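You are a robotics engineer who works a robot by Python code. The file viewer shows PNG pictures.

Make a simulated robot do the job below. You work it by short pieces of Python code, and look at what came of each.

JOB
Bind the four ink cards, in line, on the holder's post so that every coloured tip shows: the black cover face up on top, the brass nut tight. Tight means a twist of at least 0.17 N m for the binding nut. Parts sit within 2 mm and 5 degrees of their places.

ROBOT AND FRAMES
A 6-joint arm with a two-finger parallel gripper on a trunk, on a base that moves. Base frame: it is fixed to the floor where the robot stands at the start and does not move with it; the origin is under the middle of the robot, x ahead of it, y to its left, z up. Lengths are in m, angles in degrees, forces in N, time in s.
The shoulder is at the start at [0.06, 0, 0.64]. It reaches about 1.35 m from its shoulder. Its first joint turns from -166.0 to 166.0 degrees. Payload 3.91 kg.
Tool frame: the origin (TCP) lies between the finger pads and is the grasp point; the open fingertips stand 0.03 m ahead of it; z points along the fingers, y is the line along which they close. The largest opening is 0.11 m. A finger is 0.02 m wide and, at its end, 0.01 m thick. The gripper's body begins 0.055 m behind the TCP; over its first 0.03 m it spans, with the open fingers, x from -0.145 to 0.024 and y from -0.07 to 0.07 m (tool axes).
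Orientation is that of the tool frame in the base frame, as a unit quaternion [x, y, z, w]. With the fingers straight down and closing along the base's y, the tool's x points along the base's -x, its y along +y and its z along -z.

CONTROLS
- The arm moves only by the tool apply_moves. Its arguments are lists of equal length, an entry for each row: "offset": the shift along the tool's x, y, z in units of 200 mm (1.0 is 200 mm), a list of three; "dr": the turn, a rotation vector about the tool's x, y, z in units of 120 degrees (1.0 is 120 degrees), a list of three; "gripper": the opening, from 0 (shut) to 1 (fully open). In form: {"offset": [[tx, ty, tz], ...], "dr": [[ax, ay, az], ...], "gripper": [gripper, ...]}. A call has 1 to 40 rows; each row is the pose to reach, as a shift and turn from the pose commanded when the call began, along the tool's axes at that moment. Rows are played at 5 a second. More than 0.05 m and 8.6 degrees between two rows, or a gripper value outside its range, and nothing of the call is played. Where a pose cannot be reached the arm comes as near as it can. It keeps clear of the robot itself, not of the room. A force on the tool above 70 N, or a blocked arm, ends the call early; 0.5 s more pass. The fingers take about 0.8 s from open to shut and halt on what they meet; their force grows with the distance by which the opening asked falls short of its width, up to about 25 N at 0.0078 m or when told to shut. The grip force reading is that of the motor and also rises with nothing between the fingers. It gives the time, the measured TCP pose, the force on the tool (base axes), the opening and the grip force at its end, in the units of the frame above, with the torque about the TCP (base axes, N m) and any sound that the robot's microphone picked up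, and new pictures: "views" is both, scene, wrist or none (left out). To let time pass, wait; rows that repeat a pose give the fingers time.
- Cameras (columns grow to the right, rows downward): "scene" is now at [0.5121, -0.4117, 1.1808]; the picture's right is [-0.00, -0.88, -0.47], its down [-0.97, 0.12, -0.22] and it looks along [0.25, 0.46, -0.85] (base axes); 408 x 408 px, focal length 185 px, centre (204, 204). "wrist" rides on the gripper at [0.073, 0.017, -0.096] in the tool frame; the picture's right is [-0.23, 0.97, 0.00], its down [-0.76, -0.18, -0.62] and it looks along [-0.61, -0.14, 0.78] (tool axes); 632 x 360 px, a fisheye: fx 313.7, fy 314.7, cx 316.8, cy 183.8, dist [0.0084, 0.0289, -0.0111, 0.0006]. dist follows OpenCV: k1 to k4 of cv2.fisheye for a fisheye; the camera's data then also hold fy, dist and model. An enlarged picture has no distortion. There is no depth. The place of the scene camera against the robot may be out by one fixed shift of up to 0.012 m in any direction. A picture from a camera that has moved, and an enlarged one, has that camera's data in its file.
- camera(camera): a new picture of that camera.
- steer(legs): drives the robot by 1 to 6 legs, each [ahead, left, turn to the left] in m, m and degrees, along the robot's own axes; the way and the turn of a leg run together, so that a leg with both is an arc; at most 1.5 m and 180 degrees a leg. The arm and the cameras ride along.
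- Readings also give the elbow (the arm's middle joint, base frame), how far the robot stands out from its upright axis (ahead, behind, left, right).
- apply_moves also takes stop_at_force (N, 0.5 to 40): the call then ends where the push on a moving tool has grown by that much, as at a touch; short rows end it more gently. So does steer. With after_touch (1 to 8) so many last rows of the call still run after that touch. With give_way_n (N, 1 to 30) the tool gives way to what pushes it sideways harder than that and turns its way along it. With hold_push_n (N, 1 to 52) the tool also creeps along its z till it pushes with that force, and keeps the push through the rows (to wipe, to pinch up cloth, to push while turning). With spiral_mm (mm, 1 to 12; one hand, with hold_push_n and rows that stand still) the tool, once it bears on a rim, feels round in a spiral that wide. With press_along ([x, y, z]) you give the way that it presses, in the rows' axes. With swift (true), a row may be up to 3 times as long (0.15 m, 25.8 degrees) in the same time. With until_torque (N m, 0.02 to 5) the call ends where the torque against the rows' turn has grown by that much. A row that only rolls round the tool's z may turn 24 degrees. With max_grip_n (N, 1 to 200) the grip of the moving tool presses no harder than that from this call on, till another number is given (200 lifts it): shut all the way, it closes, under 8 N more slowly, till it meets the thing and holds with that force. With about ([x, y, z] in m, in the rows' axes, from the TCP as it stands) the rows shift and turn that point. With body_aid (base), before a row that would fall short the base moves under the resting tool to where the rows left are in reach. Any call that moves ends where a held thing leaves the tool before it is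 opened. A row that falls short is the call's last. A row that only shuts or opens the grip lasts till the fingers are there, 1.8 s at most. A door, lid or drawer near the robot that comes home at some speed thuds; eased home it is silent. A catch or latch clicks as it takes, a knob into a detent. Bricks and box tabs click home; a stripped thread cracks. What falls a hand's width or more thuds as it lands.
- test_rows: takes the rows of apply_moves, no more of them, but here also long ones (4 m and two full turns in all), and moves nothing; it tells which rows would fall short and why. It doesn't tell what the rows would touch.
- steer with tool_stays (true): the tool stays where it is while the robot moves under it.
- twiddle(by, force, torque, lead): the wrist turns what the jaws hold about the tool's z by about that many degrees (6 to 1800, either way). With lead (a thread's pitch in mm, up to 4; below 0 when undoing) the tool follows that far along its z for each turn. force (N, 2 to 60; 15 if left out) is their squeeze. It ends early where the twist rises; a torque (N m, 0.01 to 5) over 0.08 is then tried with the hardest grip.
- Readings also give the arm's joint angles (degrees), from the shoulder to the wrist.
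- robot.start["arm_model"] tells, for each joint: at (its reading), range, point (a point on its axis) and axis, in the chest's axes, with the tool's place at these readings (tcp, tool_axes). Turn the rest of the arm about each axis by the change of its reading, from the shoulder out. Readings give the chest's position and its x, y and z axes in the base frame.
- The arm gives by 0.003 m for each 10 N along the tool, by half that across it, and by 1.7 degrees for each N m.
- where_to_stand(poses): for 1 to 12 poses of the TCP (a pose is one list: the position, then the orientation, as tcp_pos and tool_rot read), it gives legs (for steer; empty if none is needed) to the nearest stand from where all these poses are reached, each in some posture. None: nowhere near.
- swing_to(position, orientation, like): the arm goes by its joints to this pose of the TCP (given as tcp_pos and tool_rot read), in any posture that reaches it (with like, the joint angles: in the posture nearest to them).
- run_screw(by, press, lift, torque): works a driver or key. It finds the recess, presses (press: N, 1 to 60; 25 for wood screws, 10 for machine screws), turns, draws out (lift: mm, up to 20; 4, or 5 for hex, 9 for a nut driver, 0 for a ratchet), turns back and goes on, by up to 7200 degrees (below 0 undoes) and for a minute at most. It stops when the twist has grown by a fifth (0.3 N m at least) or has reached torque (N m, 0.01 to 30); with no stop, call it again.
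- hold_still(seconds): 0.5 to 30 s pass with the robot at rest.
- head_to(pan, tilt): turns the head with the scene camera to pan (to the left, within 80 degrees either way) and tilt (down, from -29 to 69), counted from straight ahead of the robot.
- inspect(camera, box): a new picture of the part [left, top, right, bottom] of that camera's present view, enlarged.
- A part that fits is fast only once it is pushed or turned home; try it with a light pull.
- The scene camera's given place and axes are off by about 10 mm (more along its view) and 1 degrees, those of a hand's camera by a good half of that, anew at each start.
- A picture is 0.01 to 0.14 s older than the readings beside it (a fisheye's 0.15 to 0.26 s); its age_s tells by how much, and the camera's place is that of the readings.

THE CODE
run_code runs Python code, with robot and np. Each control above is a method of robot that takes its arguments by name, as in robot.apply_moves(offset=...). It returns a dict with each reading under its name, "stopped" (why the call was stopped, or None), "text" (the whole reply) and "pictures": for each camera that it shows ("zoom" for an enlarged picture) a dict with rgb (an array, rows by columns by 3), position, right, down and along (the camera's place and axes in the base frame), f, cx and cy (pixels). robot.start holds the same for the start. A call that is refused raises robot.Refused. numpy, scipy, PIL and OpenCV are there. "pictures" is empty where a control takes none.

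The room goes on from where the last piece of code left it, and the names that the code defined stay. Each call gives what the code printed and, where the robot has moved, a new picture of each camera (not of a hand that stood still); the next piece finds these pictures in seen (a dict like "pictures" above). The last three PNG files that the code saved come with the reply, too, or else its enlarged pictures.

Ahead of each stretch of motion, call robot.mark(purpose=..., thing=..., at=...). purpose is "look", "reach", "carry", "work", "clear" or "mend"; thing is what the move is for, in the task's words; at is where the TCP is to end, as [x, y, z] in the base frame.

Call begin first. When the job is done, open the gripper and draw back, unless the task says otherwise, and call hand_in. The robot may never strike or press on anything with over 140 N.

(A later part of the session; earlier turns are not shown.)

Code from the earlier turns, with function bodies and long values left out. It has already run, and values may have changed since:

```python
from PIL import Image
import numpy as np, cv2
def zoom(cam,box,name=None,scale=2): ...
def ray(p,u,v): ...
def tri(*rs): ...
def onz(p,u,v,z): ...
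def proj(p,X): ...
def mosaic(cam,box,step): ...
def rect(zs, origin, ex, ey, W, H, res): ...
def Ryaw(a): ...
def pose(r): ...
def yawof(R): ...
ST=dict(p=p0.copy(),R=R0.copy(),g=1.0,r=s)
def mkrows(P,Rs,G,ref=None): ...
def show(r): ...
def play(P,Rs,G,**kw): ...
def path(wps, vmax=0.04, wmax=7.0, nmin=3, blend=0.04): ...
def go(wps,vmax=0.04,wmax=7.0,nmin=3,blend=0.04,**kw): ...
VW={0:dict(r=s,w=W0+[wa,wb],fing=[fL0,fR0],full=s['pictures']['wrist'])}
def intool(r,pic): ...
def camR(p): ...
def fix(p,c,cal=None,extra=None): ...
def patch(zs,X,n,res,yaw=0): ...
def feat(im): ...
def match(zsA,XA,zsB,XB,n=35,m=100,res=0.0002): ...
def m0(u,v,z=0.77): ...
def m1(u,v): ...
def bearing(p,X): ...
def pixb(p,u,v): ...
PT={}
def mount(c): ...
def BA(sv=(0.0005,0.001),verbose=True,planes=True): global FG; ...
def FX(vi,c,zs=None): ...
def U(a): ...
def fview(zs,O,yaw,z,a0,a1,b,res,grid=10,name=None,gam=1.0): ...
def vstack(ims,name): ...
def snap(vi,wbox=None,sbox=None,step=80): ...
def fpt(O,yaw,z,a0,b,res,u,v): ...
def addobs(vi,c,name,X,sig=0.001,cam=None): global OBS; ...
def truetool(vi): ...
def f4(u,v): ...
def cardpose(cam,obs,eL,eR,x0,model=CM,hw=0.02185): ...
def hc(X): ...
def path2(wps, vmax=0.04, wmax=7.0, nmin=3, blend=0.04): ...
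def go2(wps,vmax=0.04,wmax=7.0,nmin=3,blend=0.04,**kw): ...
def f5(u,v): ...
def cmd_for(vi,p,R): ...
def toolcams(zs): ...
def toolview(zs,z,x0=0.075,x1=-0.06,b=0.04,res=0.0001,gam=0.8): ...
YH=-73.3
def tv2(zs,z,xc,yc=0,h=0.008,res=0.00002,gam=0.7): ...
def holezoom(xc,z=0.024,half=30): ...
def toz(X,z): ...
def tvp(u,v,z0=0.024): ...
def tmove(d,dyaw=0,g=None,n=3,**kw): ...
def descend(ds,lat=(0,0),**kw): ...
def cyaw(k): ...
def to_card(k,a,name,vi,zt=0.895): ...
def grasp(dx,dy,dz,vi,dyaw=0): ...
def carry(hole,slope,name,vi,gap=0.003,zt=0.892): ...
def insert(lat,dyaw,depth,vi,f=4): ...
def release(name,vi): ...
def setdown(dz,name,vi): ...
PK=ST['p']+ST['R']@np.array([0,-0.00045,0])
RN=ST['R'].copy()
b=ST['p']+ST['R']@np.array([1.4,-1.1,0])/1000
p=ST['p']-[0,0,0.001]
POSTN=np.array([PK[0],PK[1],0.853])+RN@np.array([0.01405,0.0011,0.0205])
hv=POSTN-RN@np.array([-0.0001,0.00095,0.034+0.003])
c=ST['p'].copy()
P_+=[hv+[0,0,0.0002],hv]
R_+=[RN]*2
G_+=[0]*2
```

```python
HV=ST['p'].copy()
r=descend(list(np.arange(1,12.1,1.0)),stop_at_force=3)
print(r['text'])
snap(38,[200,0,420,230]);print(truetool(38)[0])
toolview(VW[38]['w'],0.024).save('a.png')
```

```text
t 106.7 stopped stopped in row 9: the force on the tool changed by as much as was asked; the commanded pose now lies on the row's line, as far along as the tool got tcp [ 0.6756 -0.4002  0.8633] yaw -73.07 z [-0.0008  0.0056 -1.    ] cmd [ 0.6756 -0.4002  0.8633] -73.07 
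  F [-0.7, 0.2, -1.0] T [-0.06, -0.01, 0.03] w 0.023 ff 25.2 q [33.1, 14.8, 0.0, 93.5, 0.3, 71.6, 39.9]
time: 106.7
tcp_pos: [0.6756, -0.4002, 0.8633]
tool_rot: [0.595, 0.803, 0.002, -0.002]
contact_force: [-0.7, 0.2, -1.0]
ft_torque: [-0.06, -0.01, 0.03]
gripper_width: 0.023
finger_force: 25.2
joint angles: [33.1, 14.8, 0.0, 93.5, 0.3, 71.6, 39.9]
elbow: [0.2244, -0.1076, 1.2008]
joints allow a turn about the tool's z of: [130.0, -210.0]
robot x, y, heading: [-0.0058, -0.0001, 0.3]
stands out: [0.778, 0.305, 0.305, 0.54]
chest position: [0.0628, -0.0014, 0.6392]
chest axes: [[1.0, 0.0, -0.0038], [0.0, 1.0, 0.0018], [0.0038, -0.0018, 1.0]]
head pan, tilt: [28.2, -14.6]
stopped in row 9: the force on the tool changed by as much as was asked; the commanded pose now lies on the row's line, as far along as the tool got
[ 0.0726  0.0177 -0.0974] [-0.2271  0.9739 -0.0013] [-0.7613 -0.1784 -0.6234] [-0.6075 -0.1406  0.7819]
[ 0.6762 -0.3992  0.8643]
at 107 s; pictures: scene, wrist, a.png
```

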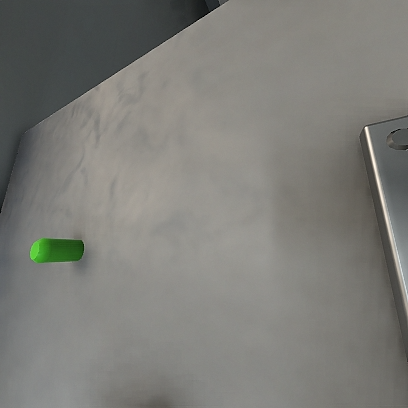

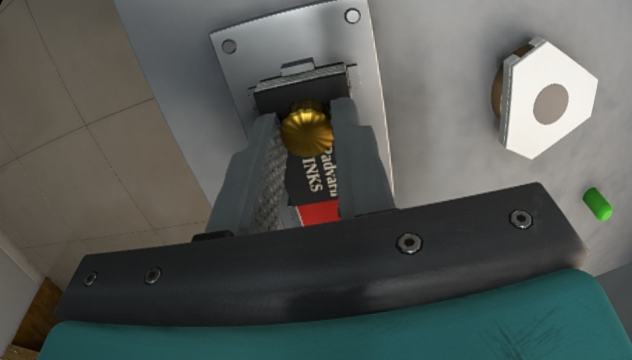

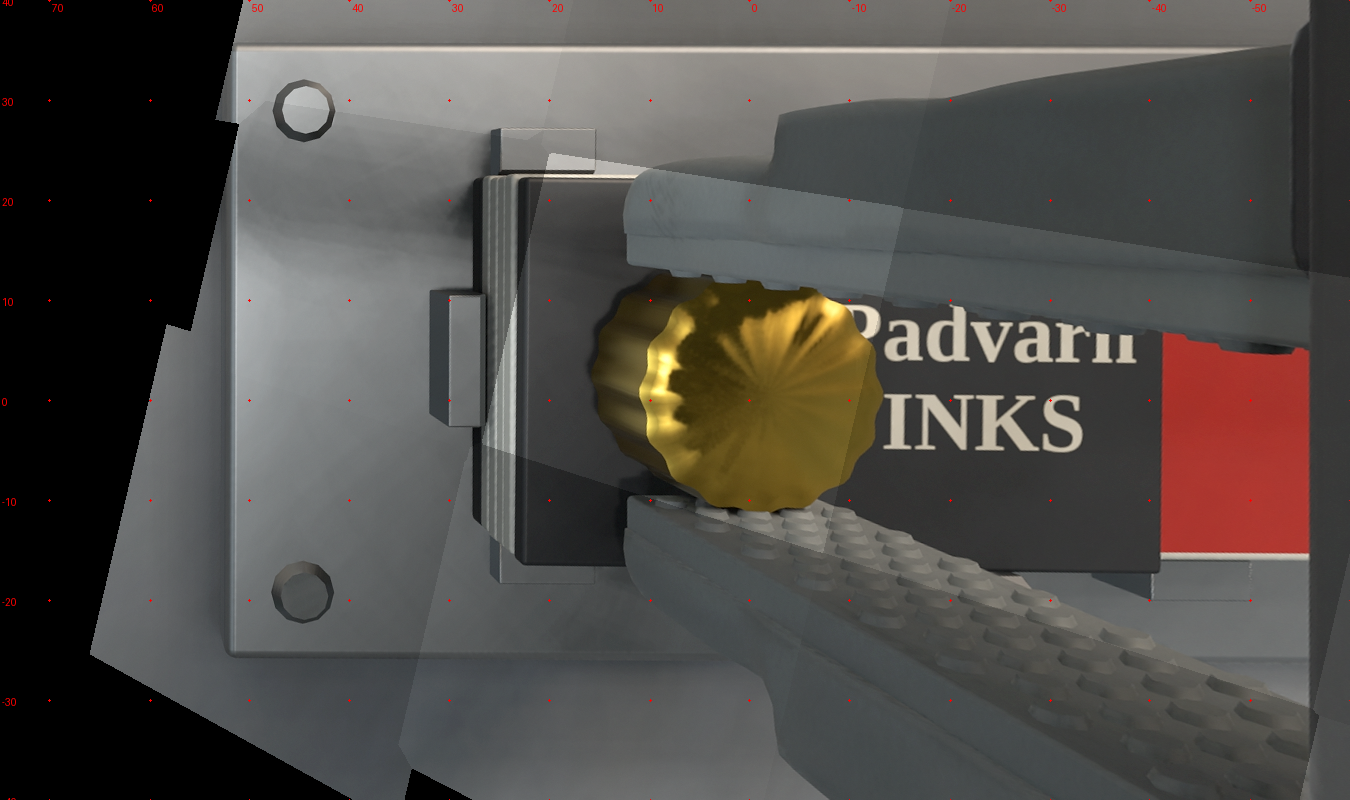

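```python
robot.mark(purpose='work',thing='brass nut',at=[float(HV[0]),float(HV[1]),0.858])
def tw(by,lead,vi,torque=0.24):
    r=robot.twiddle(by=by,force=15,torque=torque,lead=lead)
    ST['r']=r;ST['p'],ST['R']=pose(r);ST['g']=r['gripper_width']/0.11
    print(r['text']);print('yaw',yawof(ST['R']))
    snap(vi,[200,0,420,230])
    toolview(VW[vi]['w'],0.024).save('a.png')
    toolview(VW[vi]['w'],0.023,x0=0.04,x1=-0.03,b=0.03,res=0.00006,gam=0.6).save('b.png')
    return r
r=tw(360,1.0,39)
```

```text
time: 124.6
tcp_pos: [0.6752, -0.4, 0.8629]
tool_rot: [0.6, 0.8, 0.004, -0.003]
contact_force: [0.2, 0.1, 0.6]
mean force: [0.27, -0.09, -0.61]
ft_torque: [0.0, -0.01, -0.01]
gripper_width: 0.0363
finger_force: 0.0
joint angles: [33.2, 14.8, 0.0, 93.6, 0.5, 71.6, 40.3]
elbow: [0.2244, -0.1076, 1.2008]
robot x, y, heading: [-0.0058, -0.0001, 0.3]
stands out: [0.777, 0.305, 0.305, 0.54]
chest position: [0.0628, -0.0014, 0.6393]
chest axes: [[1.0, 0.0, -0.0037], [0.0, 1.0, 0.0018], [0.0037, -0.0018, 1.0]]
head pan, tilt: [28.2, -14.6]
fingers rolled: 360.0
strokes: 4
yaw -73.73902522017833
[ 0.0719  0.019  -0.0975] [-0.2241  0.9745 -0.0009] [-0.7622 -0.1758 -0.6231] [-0.6075 -0.139   0.782 ]
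at 125 s; pictures: scene, wrist, a.png, b.png
```

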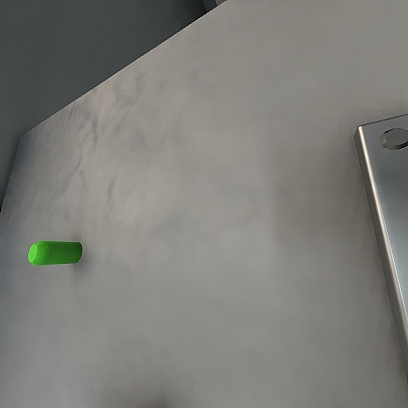

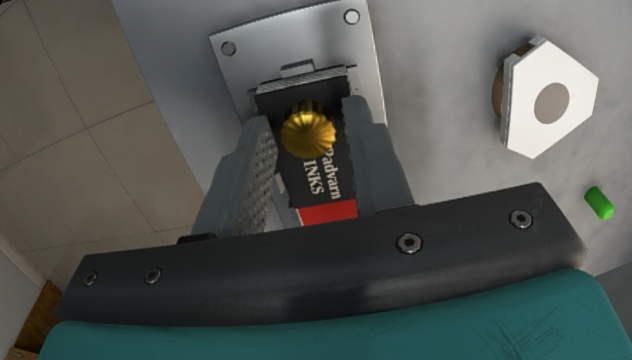

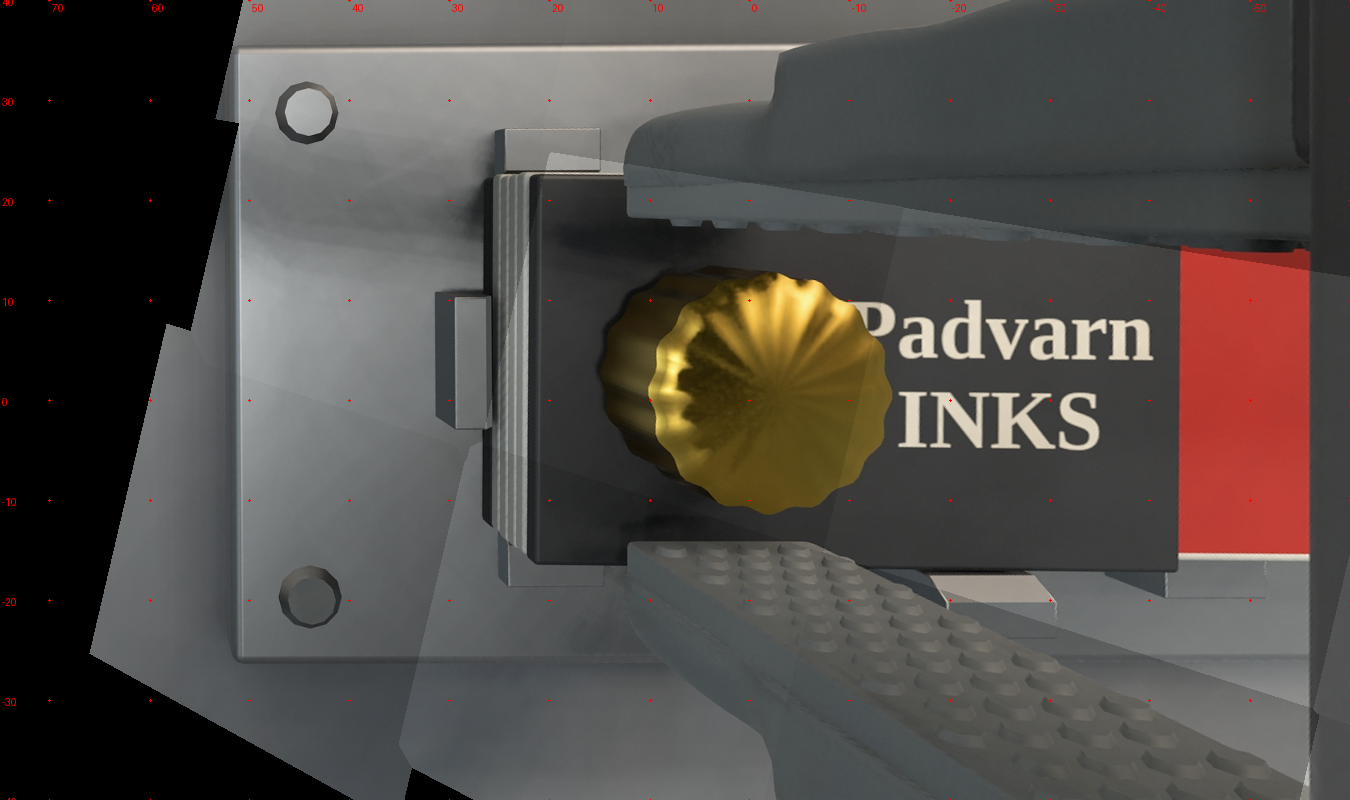

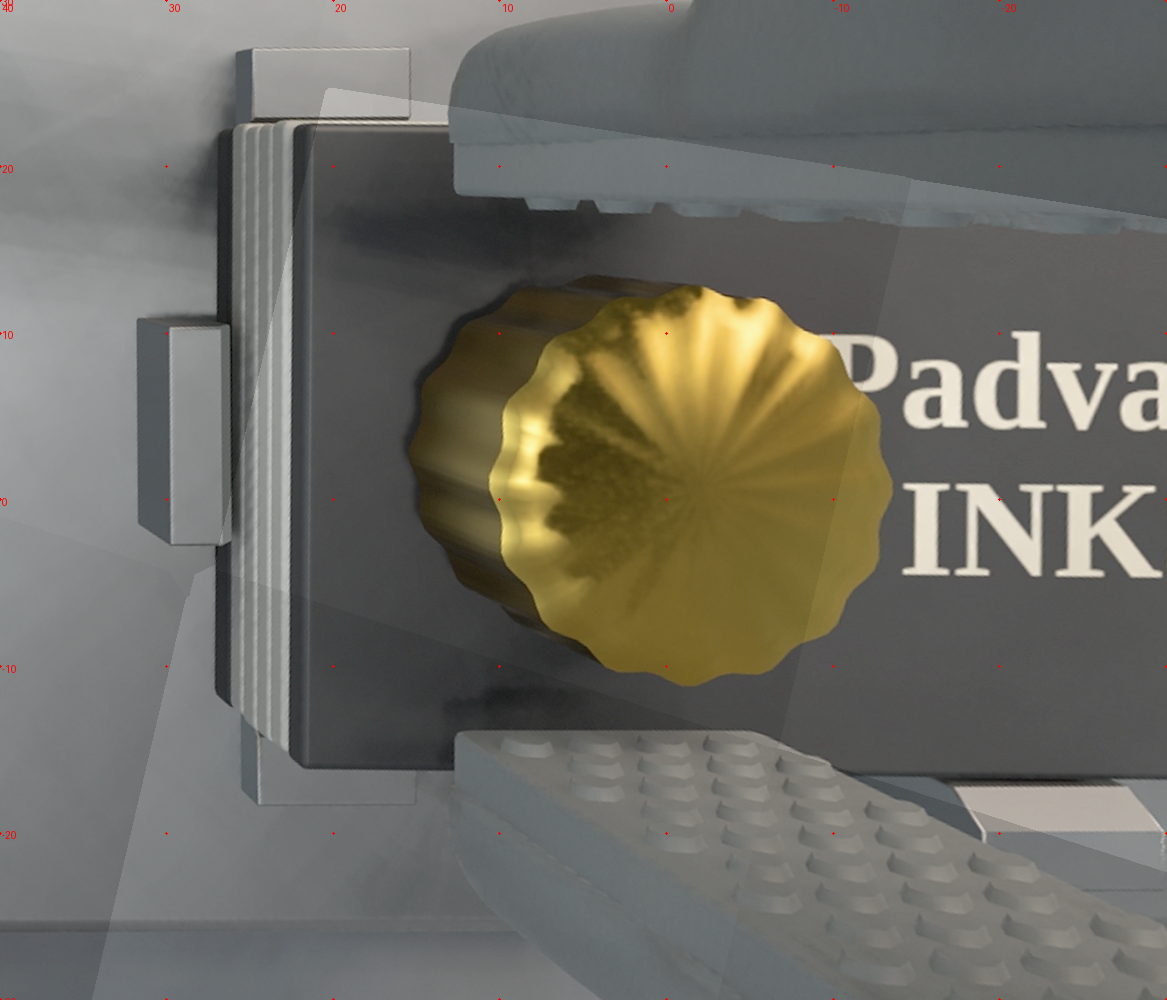

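```python
r=tw(1800,1.0,40)
```

```text
time: 184.2
tcp_pos: [0.6753, -0.4008, 0.8606]
tool_rot: [0.624, 0.782, 0.008, -0.005]
contact_force: [0.0, 0.2, 0.1]
mean force: [-0.45, -0.13, -0.28]
ft_torque: [0.0, 0.02, -0.01]
gripper_width: 0.0371
finger_force: 0.0
joint angles: [33.3, 14.9, 0.0, 93.7, 1.1, 71.6, 43.5]
elbow: [0.2257, -0.1077, 1.2001]
robot x, y, heading: [-0.0058, -0.0001, 0.3]
stands out: [0.769, 0.305, 0.305, 0.543]
chest position: [0.0628, -0.0013, 0.6392]
chest axes: [[1.0, 0.0001, -0.0037], [-0.0001, 1.0, 0.0018], [0.0037, -0.0018, 1.0]]
head pan, tilt: [28.2, -14.6]
fingers rolled: 1139.0
strokes: 10
stopped: the twist at the wrist rose to the torque asked for
yaw -77.17331780923269
[ 0.0725  0.0181 -0.0971] [-0.2259  0.9742 -0.0001] [-0.7619 -0.1767 -0.6233] [-0.6072 -0.1407  0.7821]
at 184 s; pictures: scene, wrist, a.png, b.png
```

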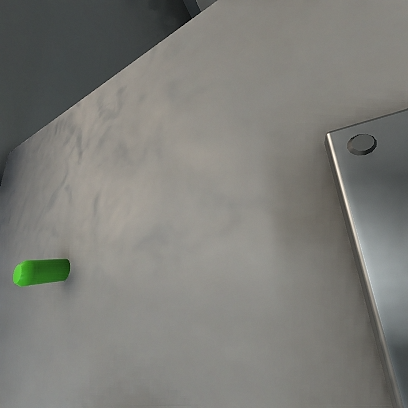

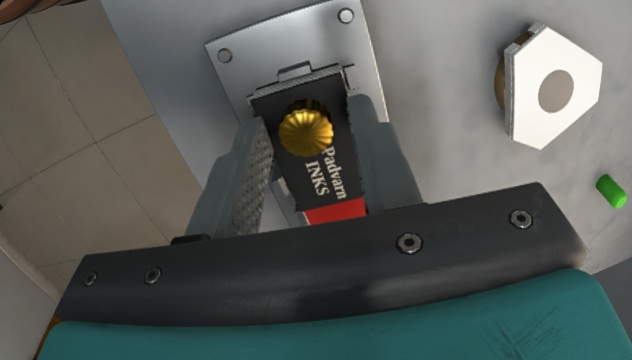

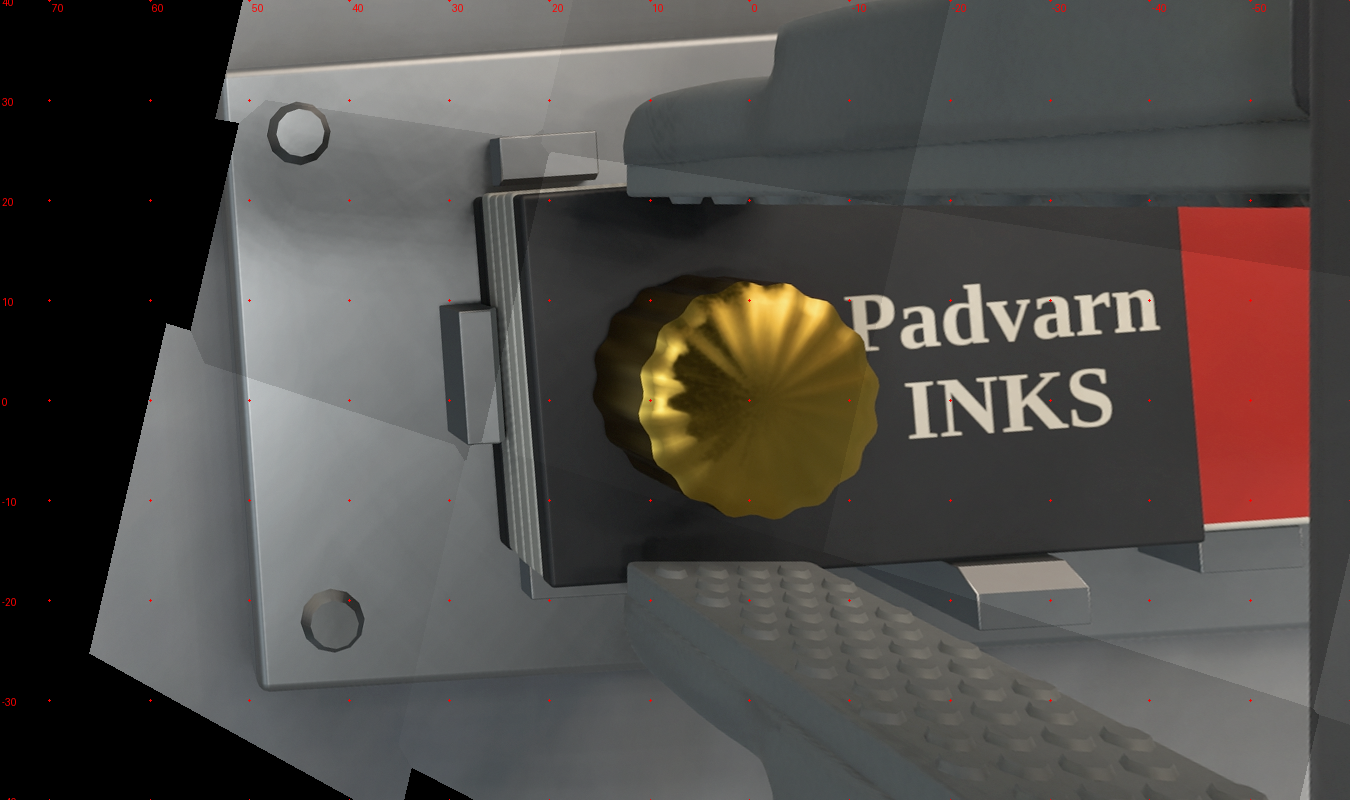

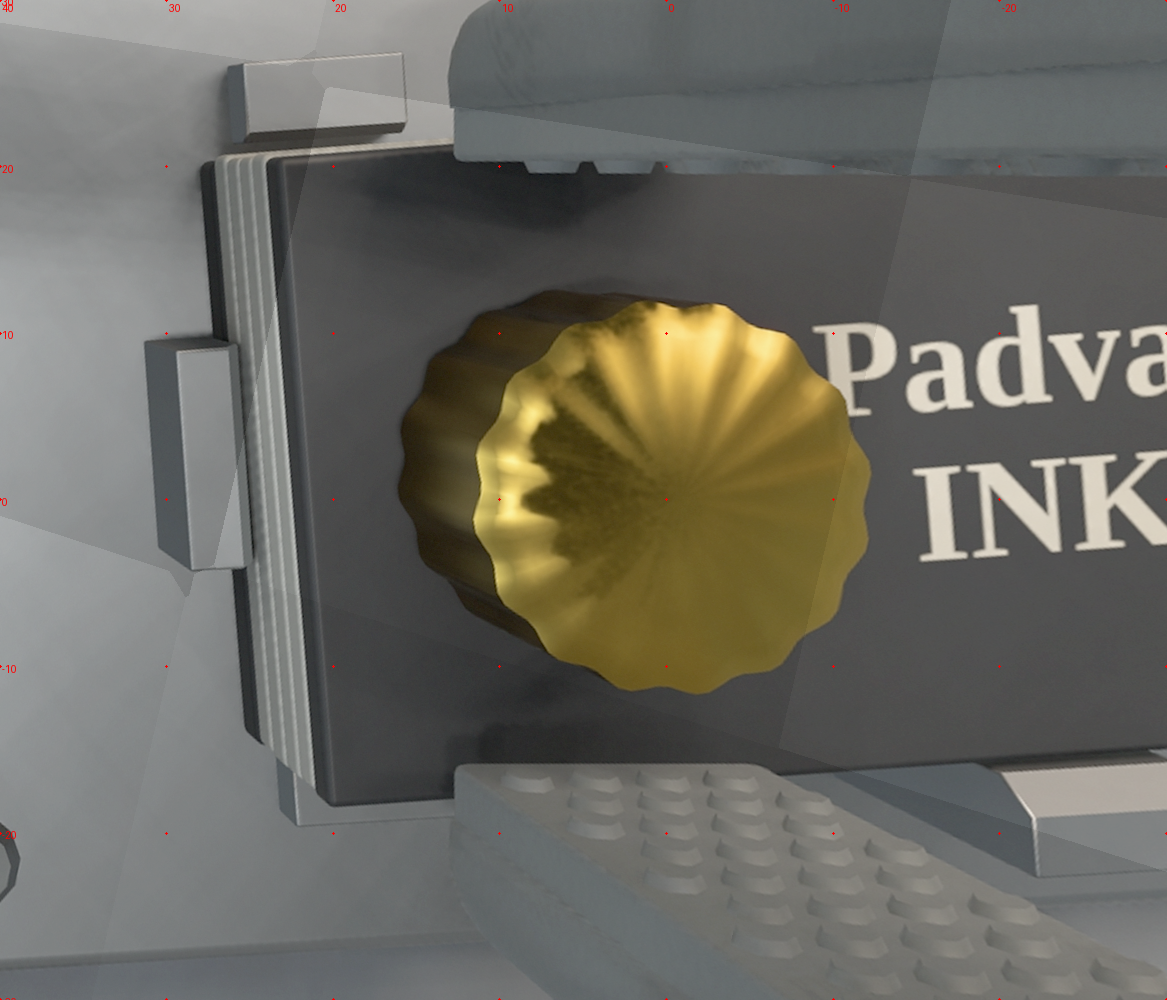

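```python
VW[40]['w']+=[holezoom(0.0,0.024,half=40)]
Mw=fix(mount('w'),'w');ff=dict(VW[0]['full'],**Mw)
pts={'nut':[0,0,0.836],'end':[-0.018,0,0.82],'s1':[-0.04,-0.031,0.806],'s2':[-0.04,0.031,0.806],'tipL':[0.142,-0.022,0.812],'tipR':[0.142,0.022,0.812]}
for d,y in(([-0.13,-0.03,0.06],-60),([-0.13,-0.03,0.06],-45),([-0.14,-0.04,0.05],-45),([-0.14,-0.04,0.07],-70)):
    p=ST['p']+d;R=Ryaw(y);print(d,y)
    for k,v in pts.items():
        X=np.array([POSTN[0],POSTN[1],v[2]])+v[0]*U(YH)+v[1]*U(YH-90)
        print('  ',k,proj(ff,R.T@(X-p)).round(0),end='')
    print()
```

```text
[-0.13, -0.03, 0.06] -60
   nut [503. 106.]   end [499.  74.]   s1 [529.  46.]   s2 [458.  33.]   tipL [464. 226.]   tipR [425. 227.]
[-0.13, -0.03, 0.06] -45
   nut [482. 148.]   end [485. 117.]   s1 [518.  98.]   s2 [458.  71.]   tipL [417. 250.]   tipR [379. 244.]
[-0.14, -0.04, 0.05] -45
   nut [505. 152.]   end [507. 121.]   s1 [538. 101.]   s2 [481.  73.]   tipL [432. 255.]   tipR [395. 250.]
[-0.14, -0.04, 0.07] -70
   nut [519.  60.]   end [510.  29.]   s1 [535.  -2.]   s2 [463.  -4.]   tipL [501. 191.]   tipR [462. 197.]
at 184 s; pictures: 659_zoom.png
```

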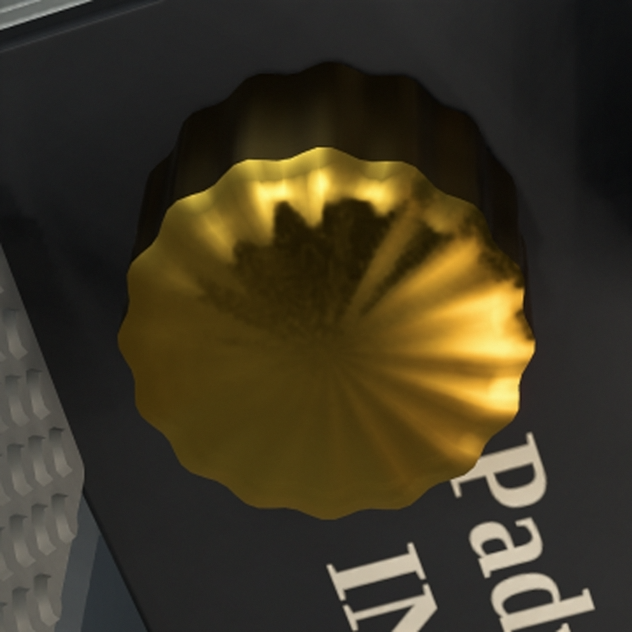

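```python
c=ST['p'].copy();e=c+[-0.15,-0.055,0.065];g0=ST['g']
robot.mark(purpose='clear',thing='brass nut',at=e.round(4).tolist())
P_,R_,G_=path2([(c+[0,0,0.05],ST['R'],g0),(e,Ryaw(-73),g0)],vmax=0.03,blend=0.025)
P_.append(e+[-0.0005,0,0]);R_.append(R_[-1]);G_.append(g0)
r=play(P_,R_,G_)
snap(41,[440,0,600,210],step=64)
Image.fromarray(robot.inspect(camera='wrist',box=[410,0,620,210])['pictures']['zoom']['rgb']).resize((1100,1100),Image.LANCZOS).save('a.png')
fview(FX(41,'w'),PT['post'],YH,0.824,-0.04,0.17,0.05,0.00013,name='b.png',gam=0.7)
fview(FX(41,'w'),PT['post'],YH,0.824,-0.03,0.065,0.04,0.00006,name='c.png',gam=0.6)
```

```text
t 186.7 stopped None tcp [ 0.526  -0.4541  0.9253] yaw -72.91 z [ 0.006 -0.002 -1.   ] cmd [ 0.5248 -0.4558  0.9256] -73.00 
  F [-0.2, -0.7, 0.2] T [-0.01, 0.03, -0.01] w 0.0371 ff 0.1 q [44.5, 5.6, 0.0, 98.9, 0.3, 75.0, 28.5]
[ 0.0717  0.0174 -0.097 ] [-0.2289  0.9734 -0.0002] [-0.7629 -0.1795 -0.6211] [-0.6047 -0.1419  0.7838]
at 187 s; pictures: scene, wrist, a.png, b.png, c.png
```

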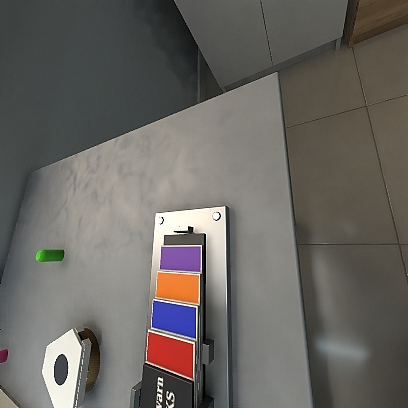

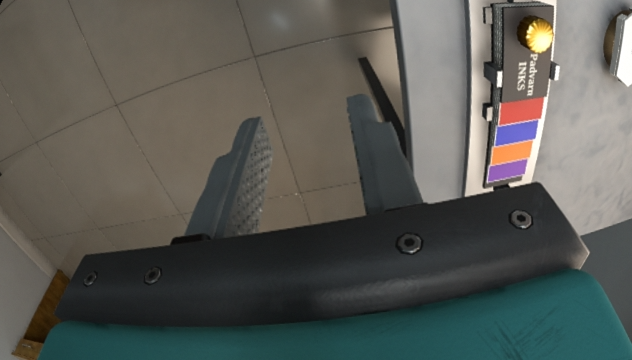

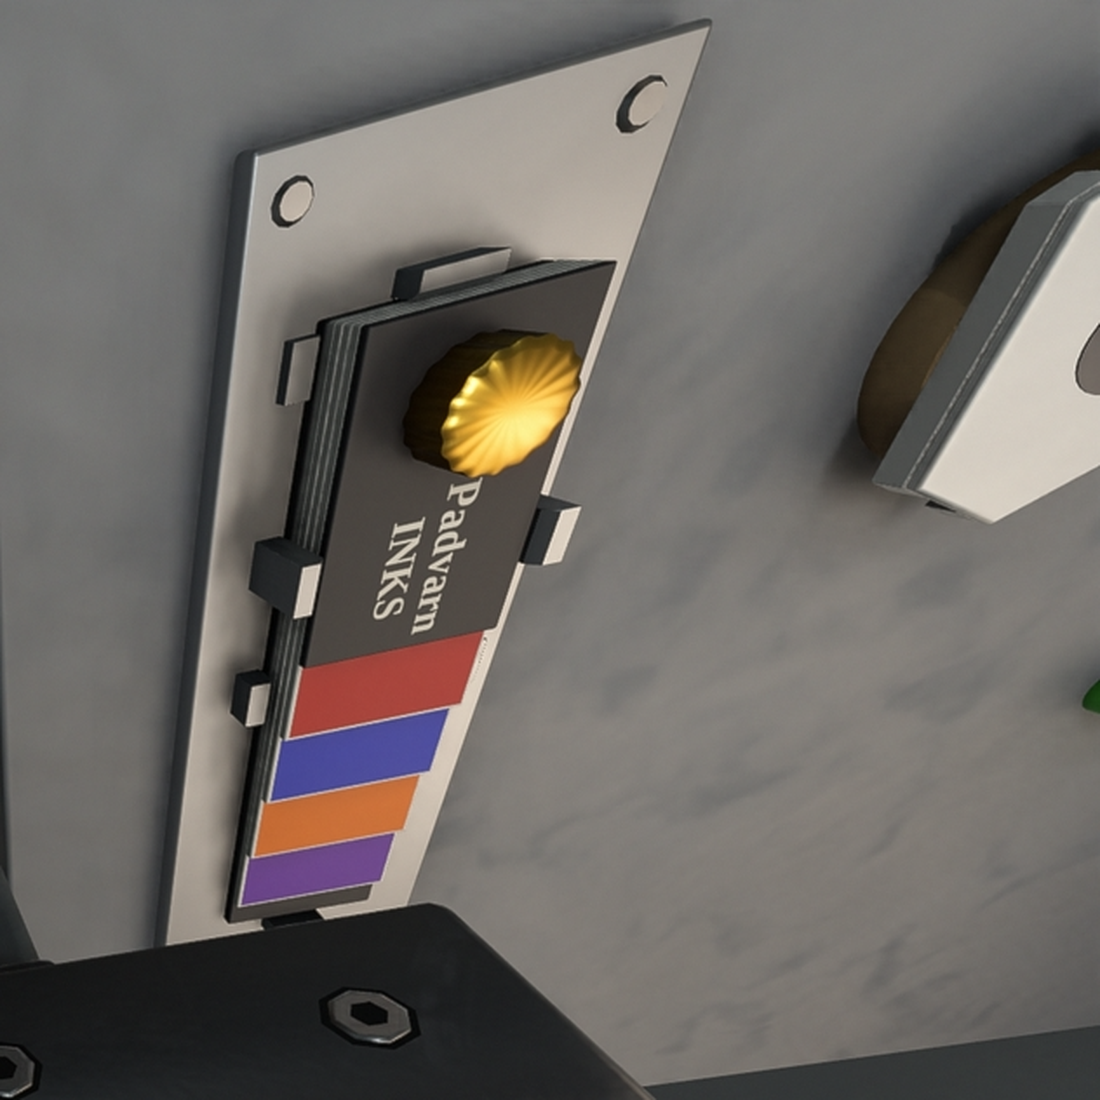

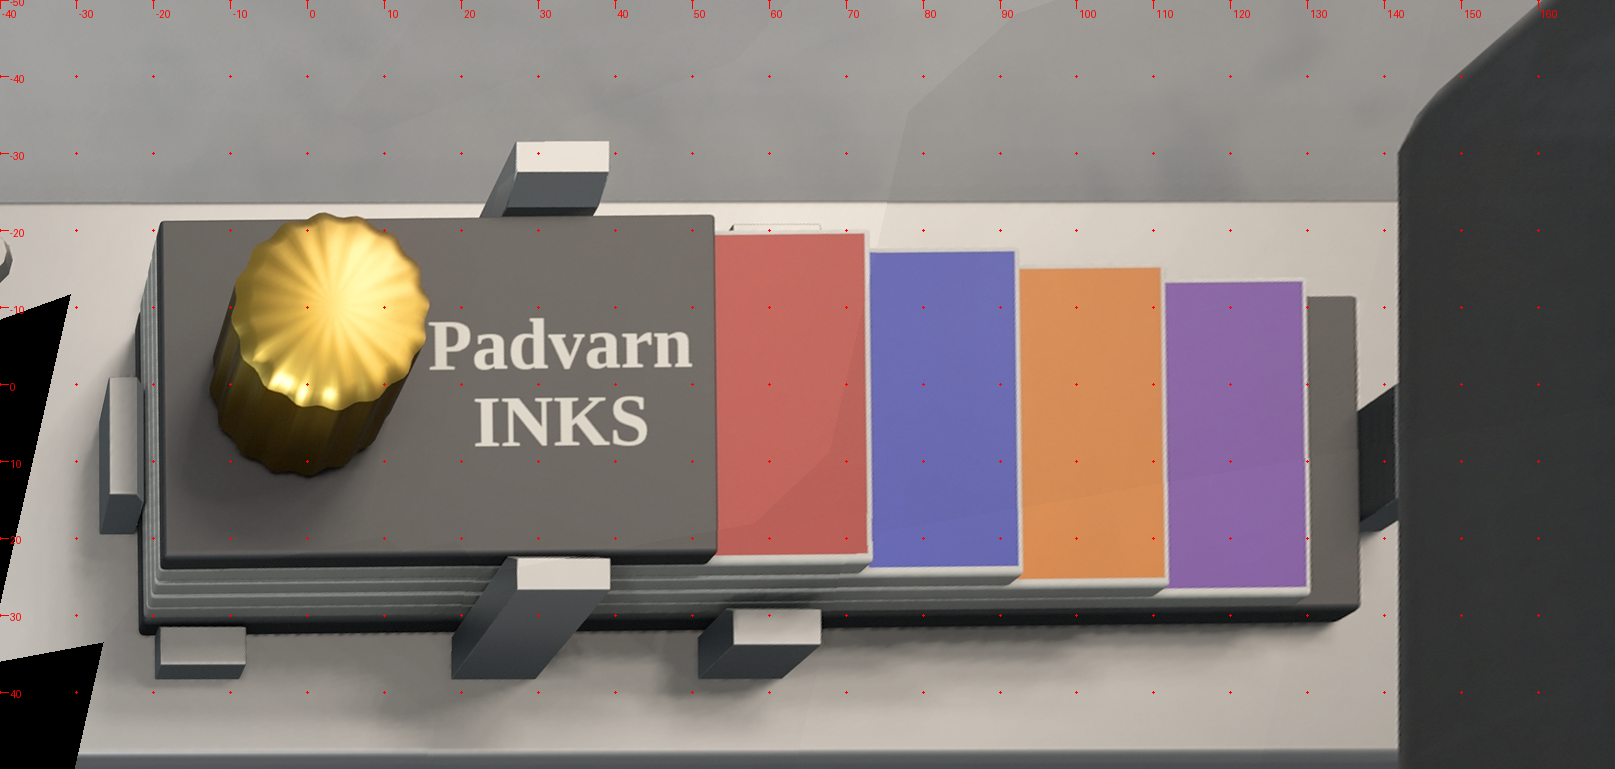

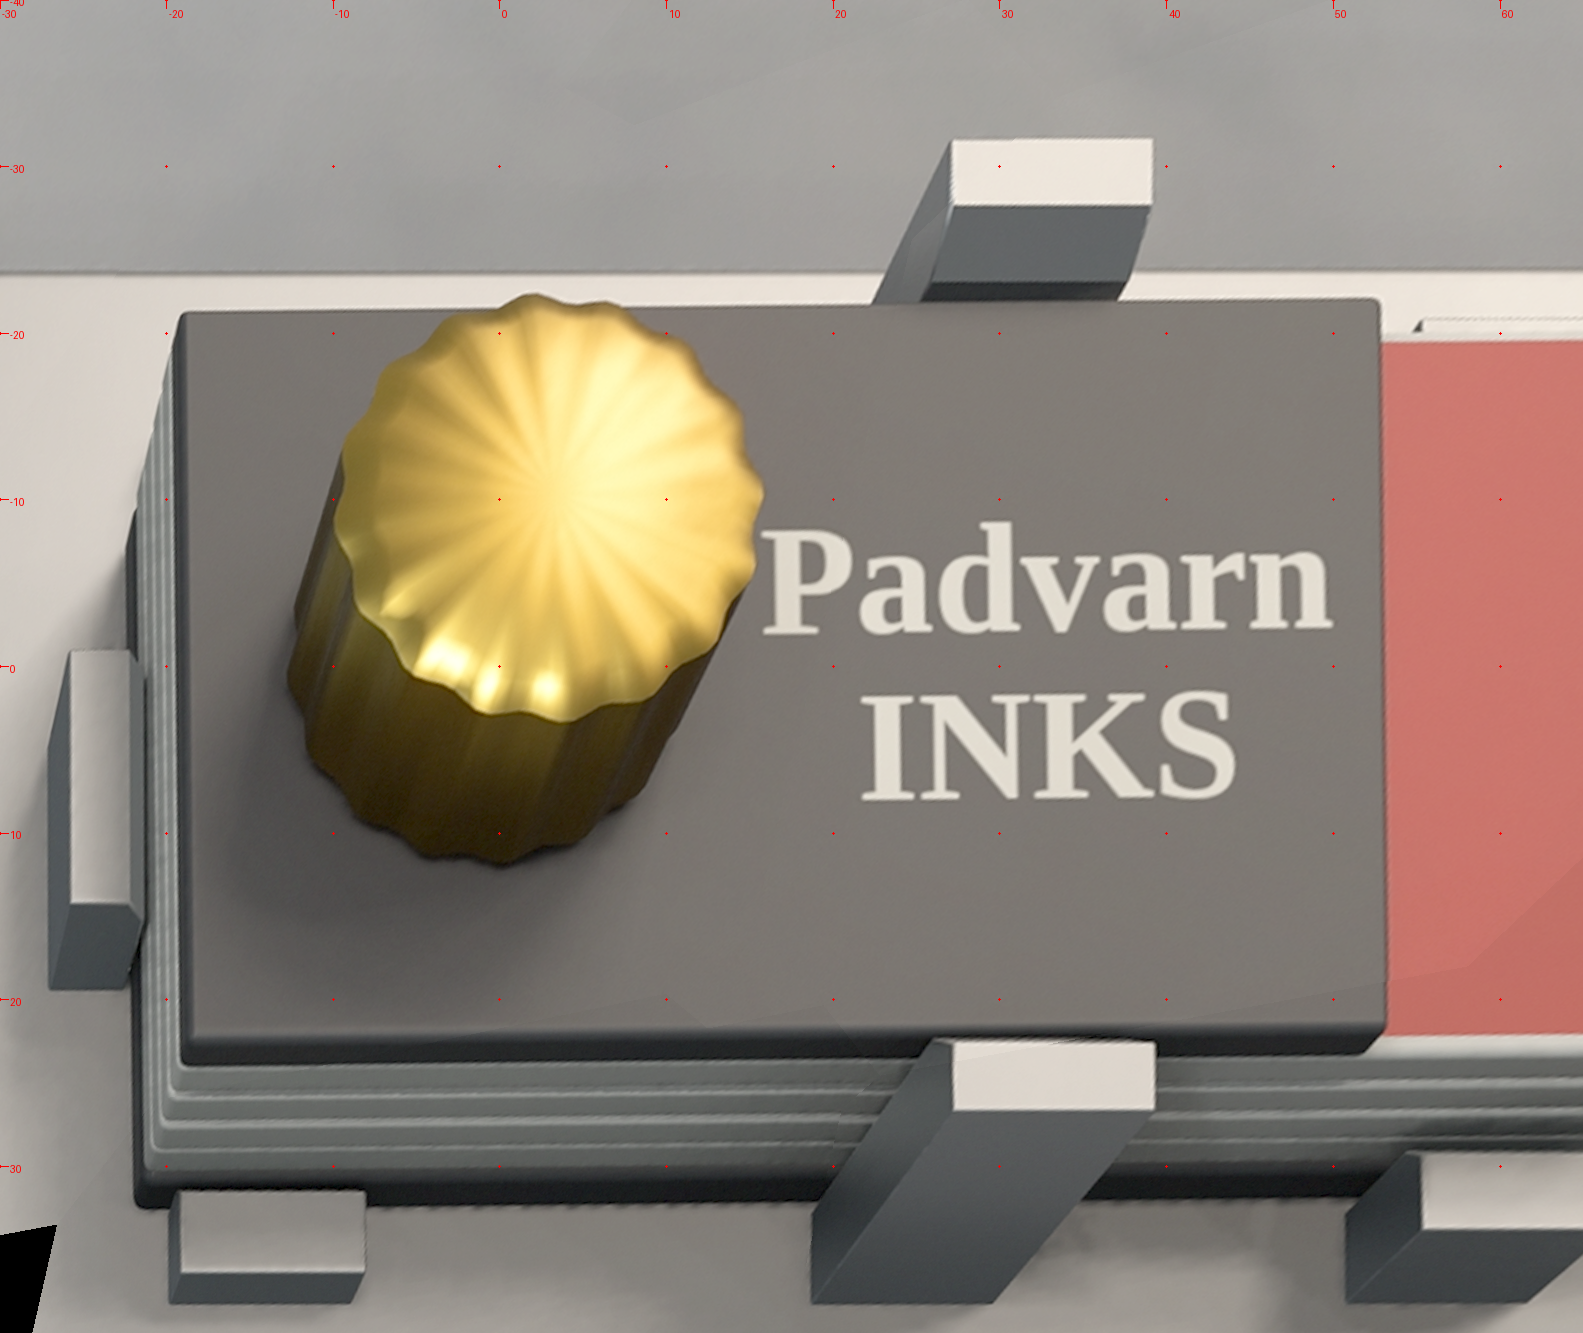

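Request:
hand_in()

```text
Handed in.
```

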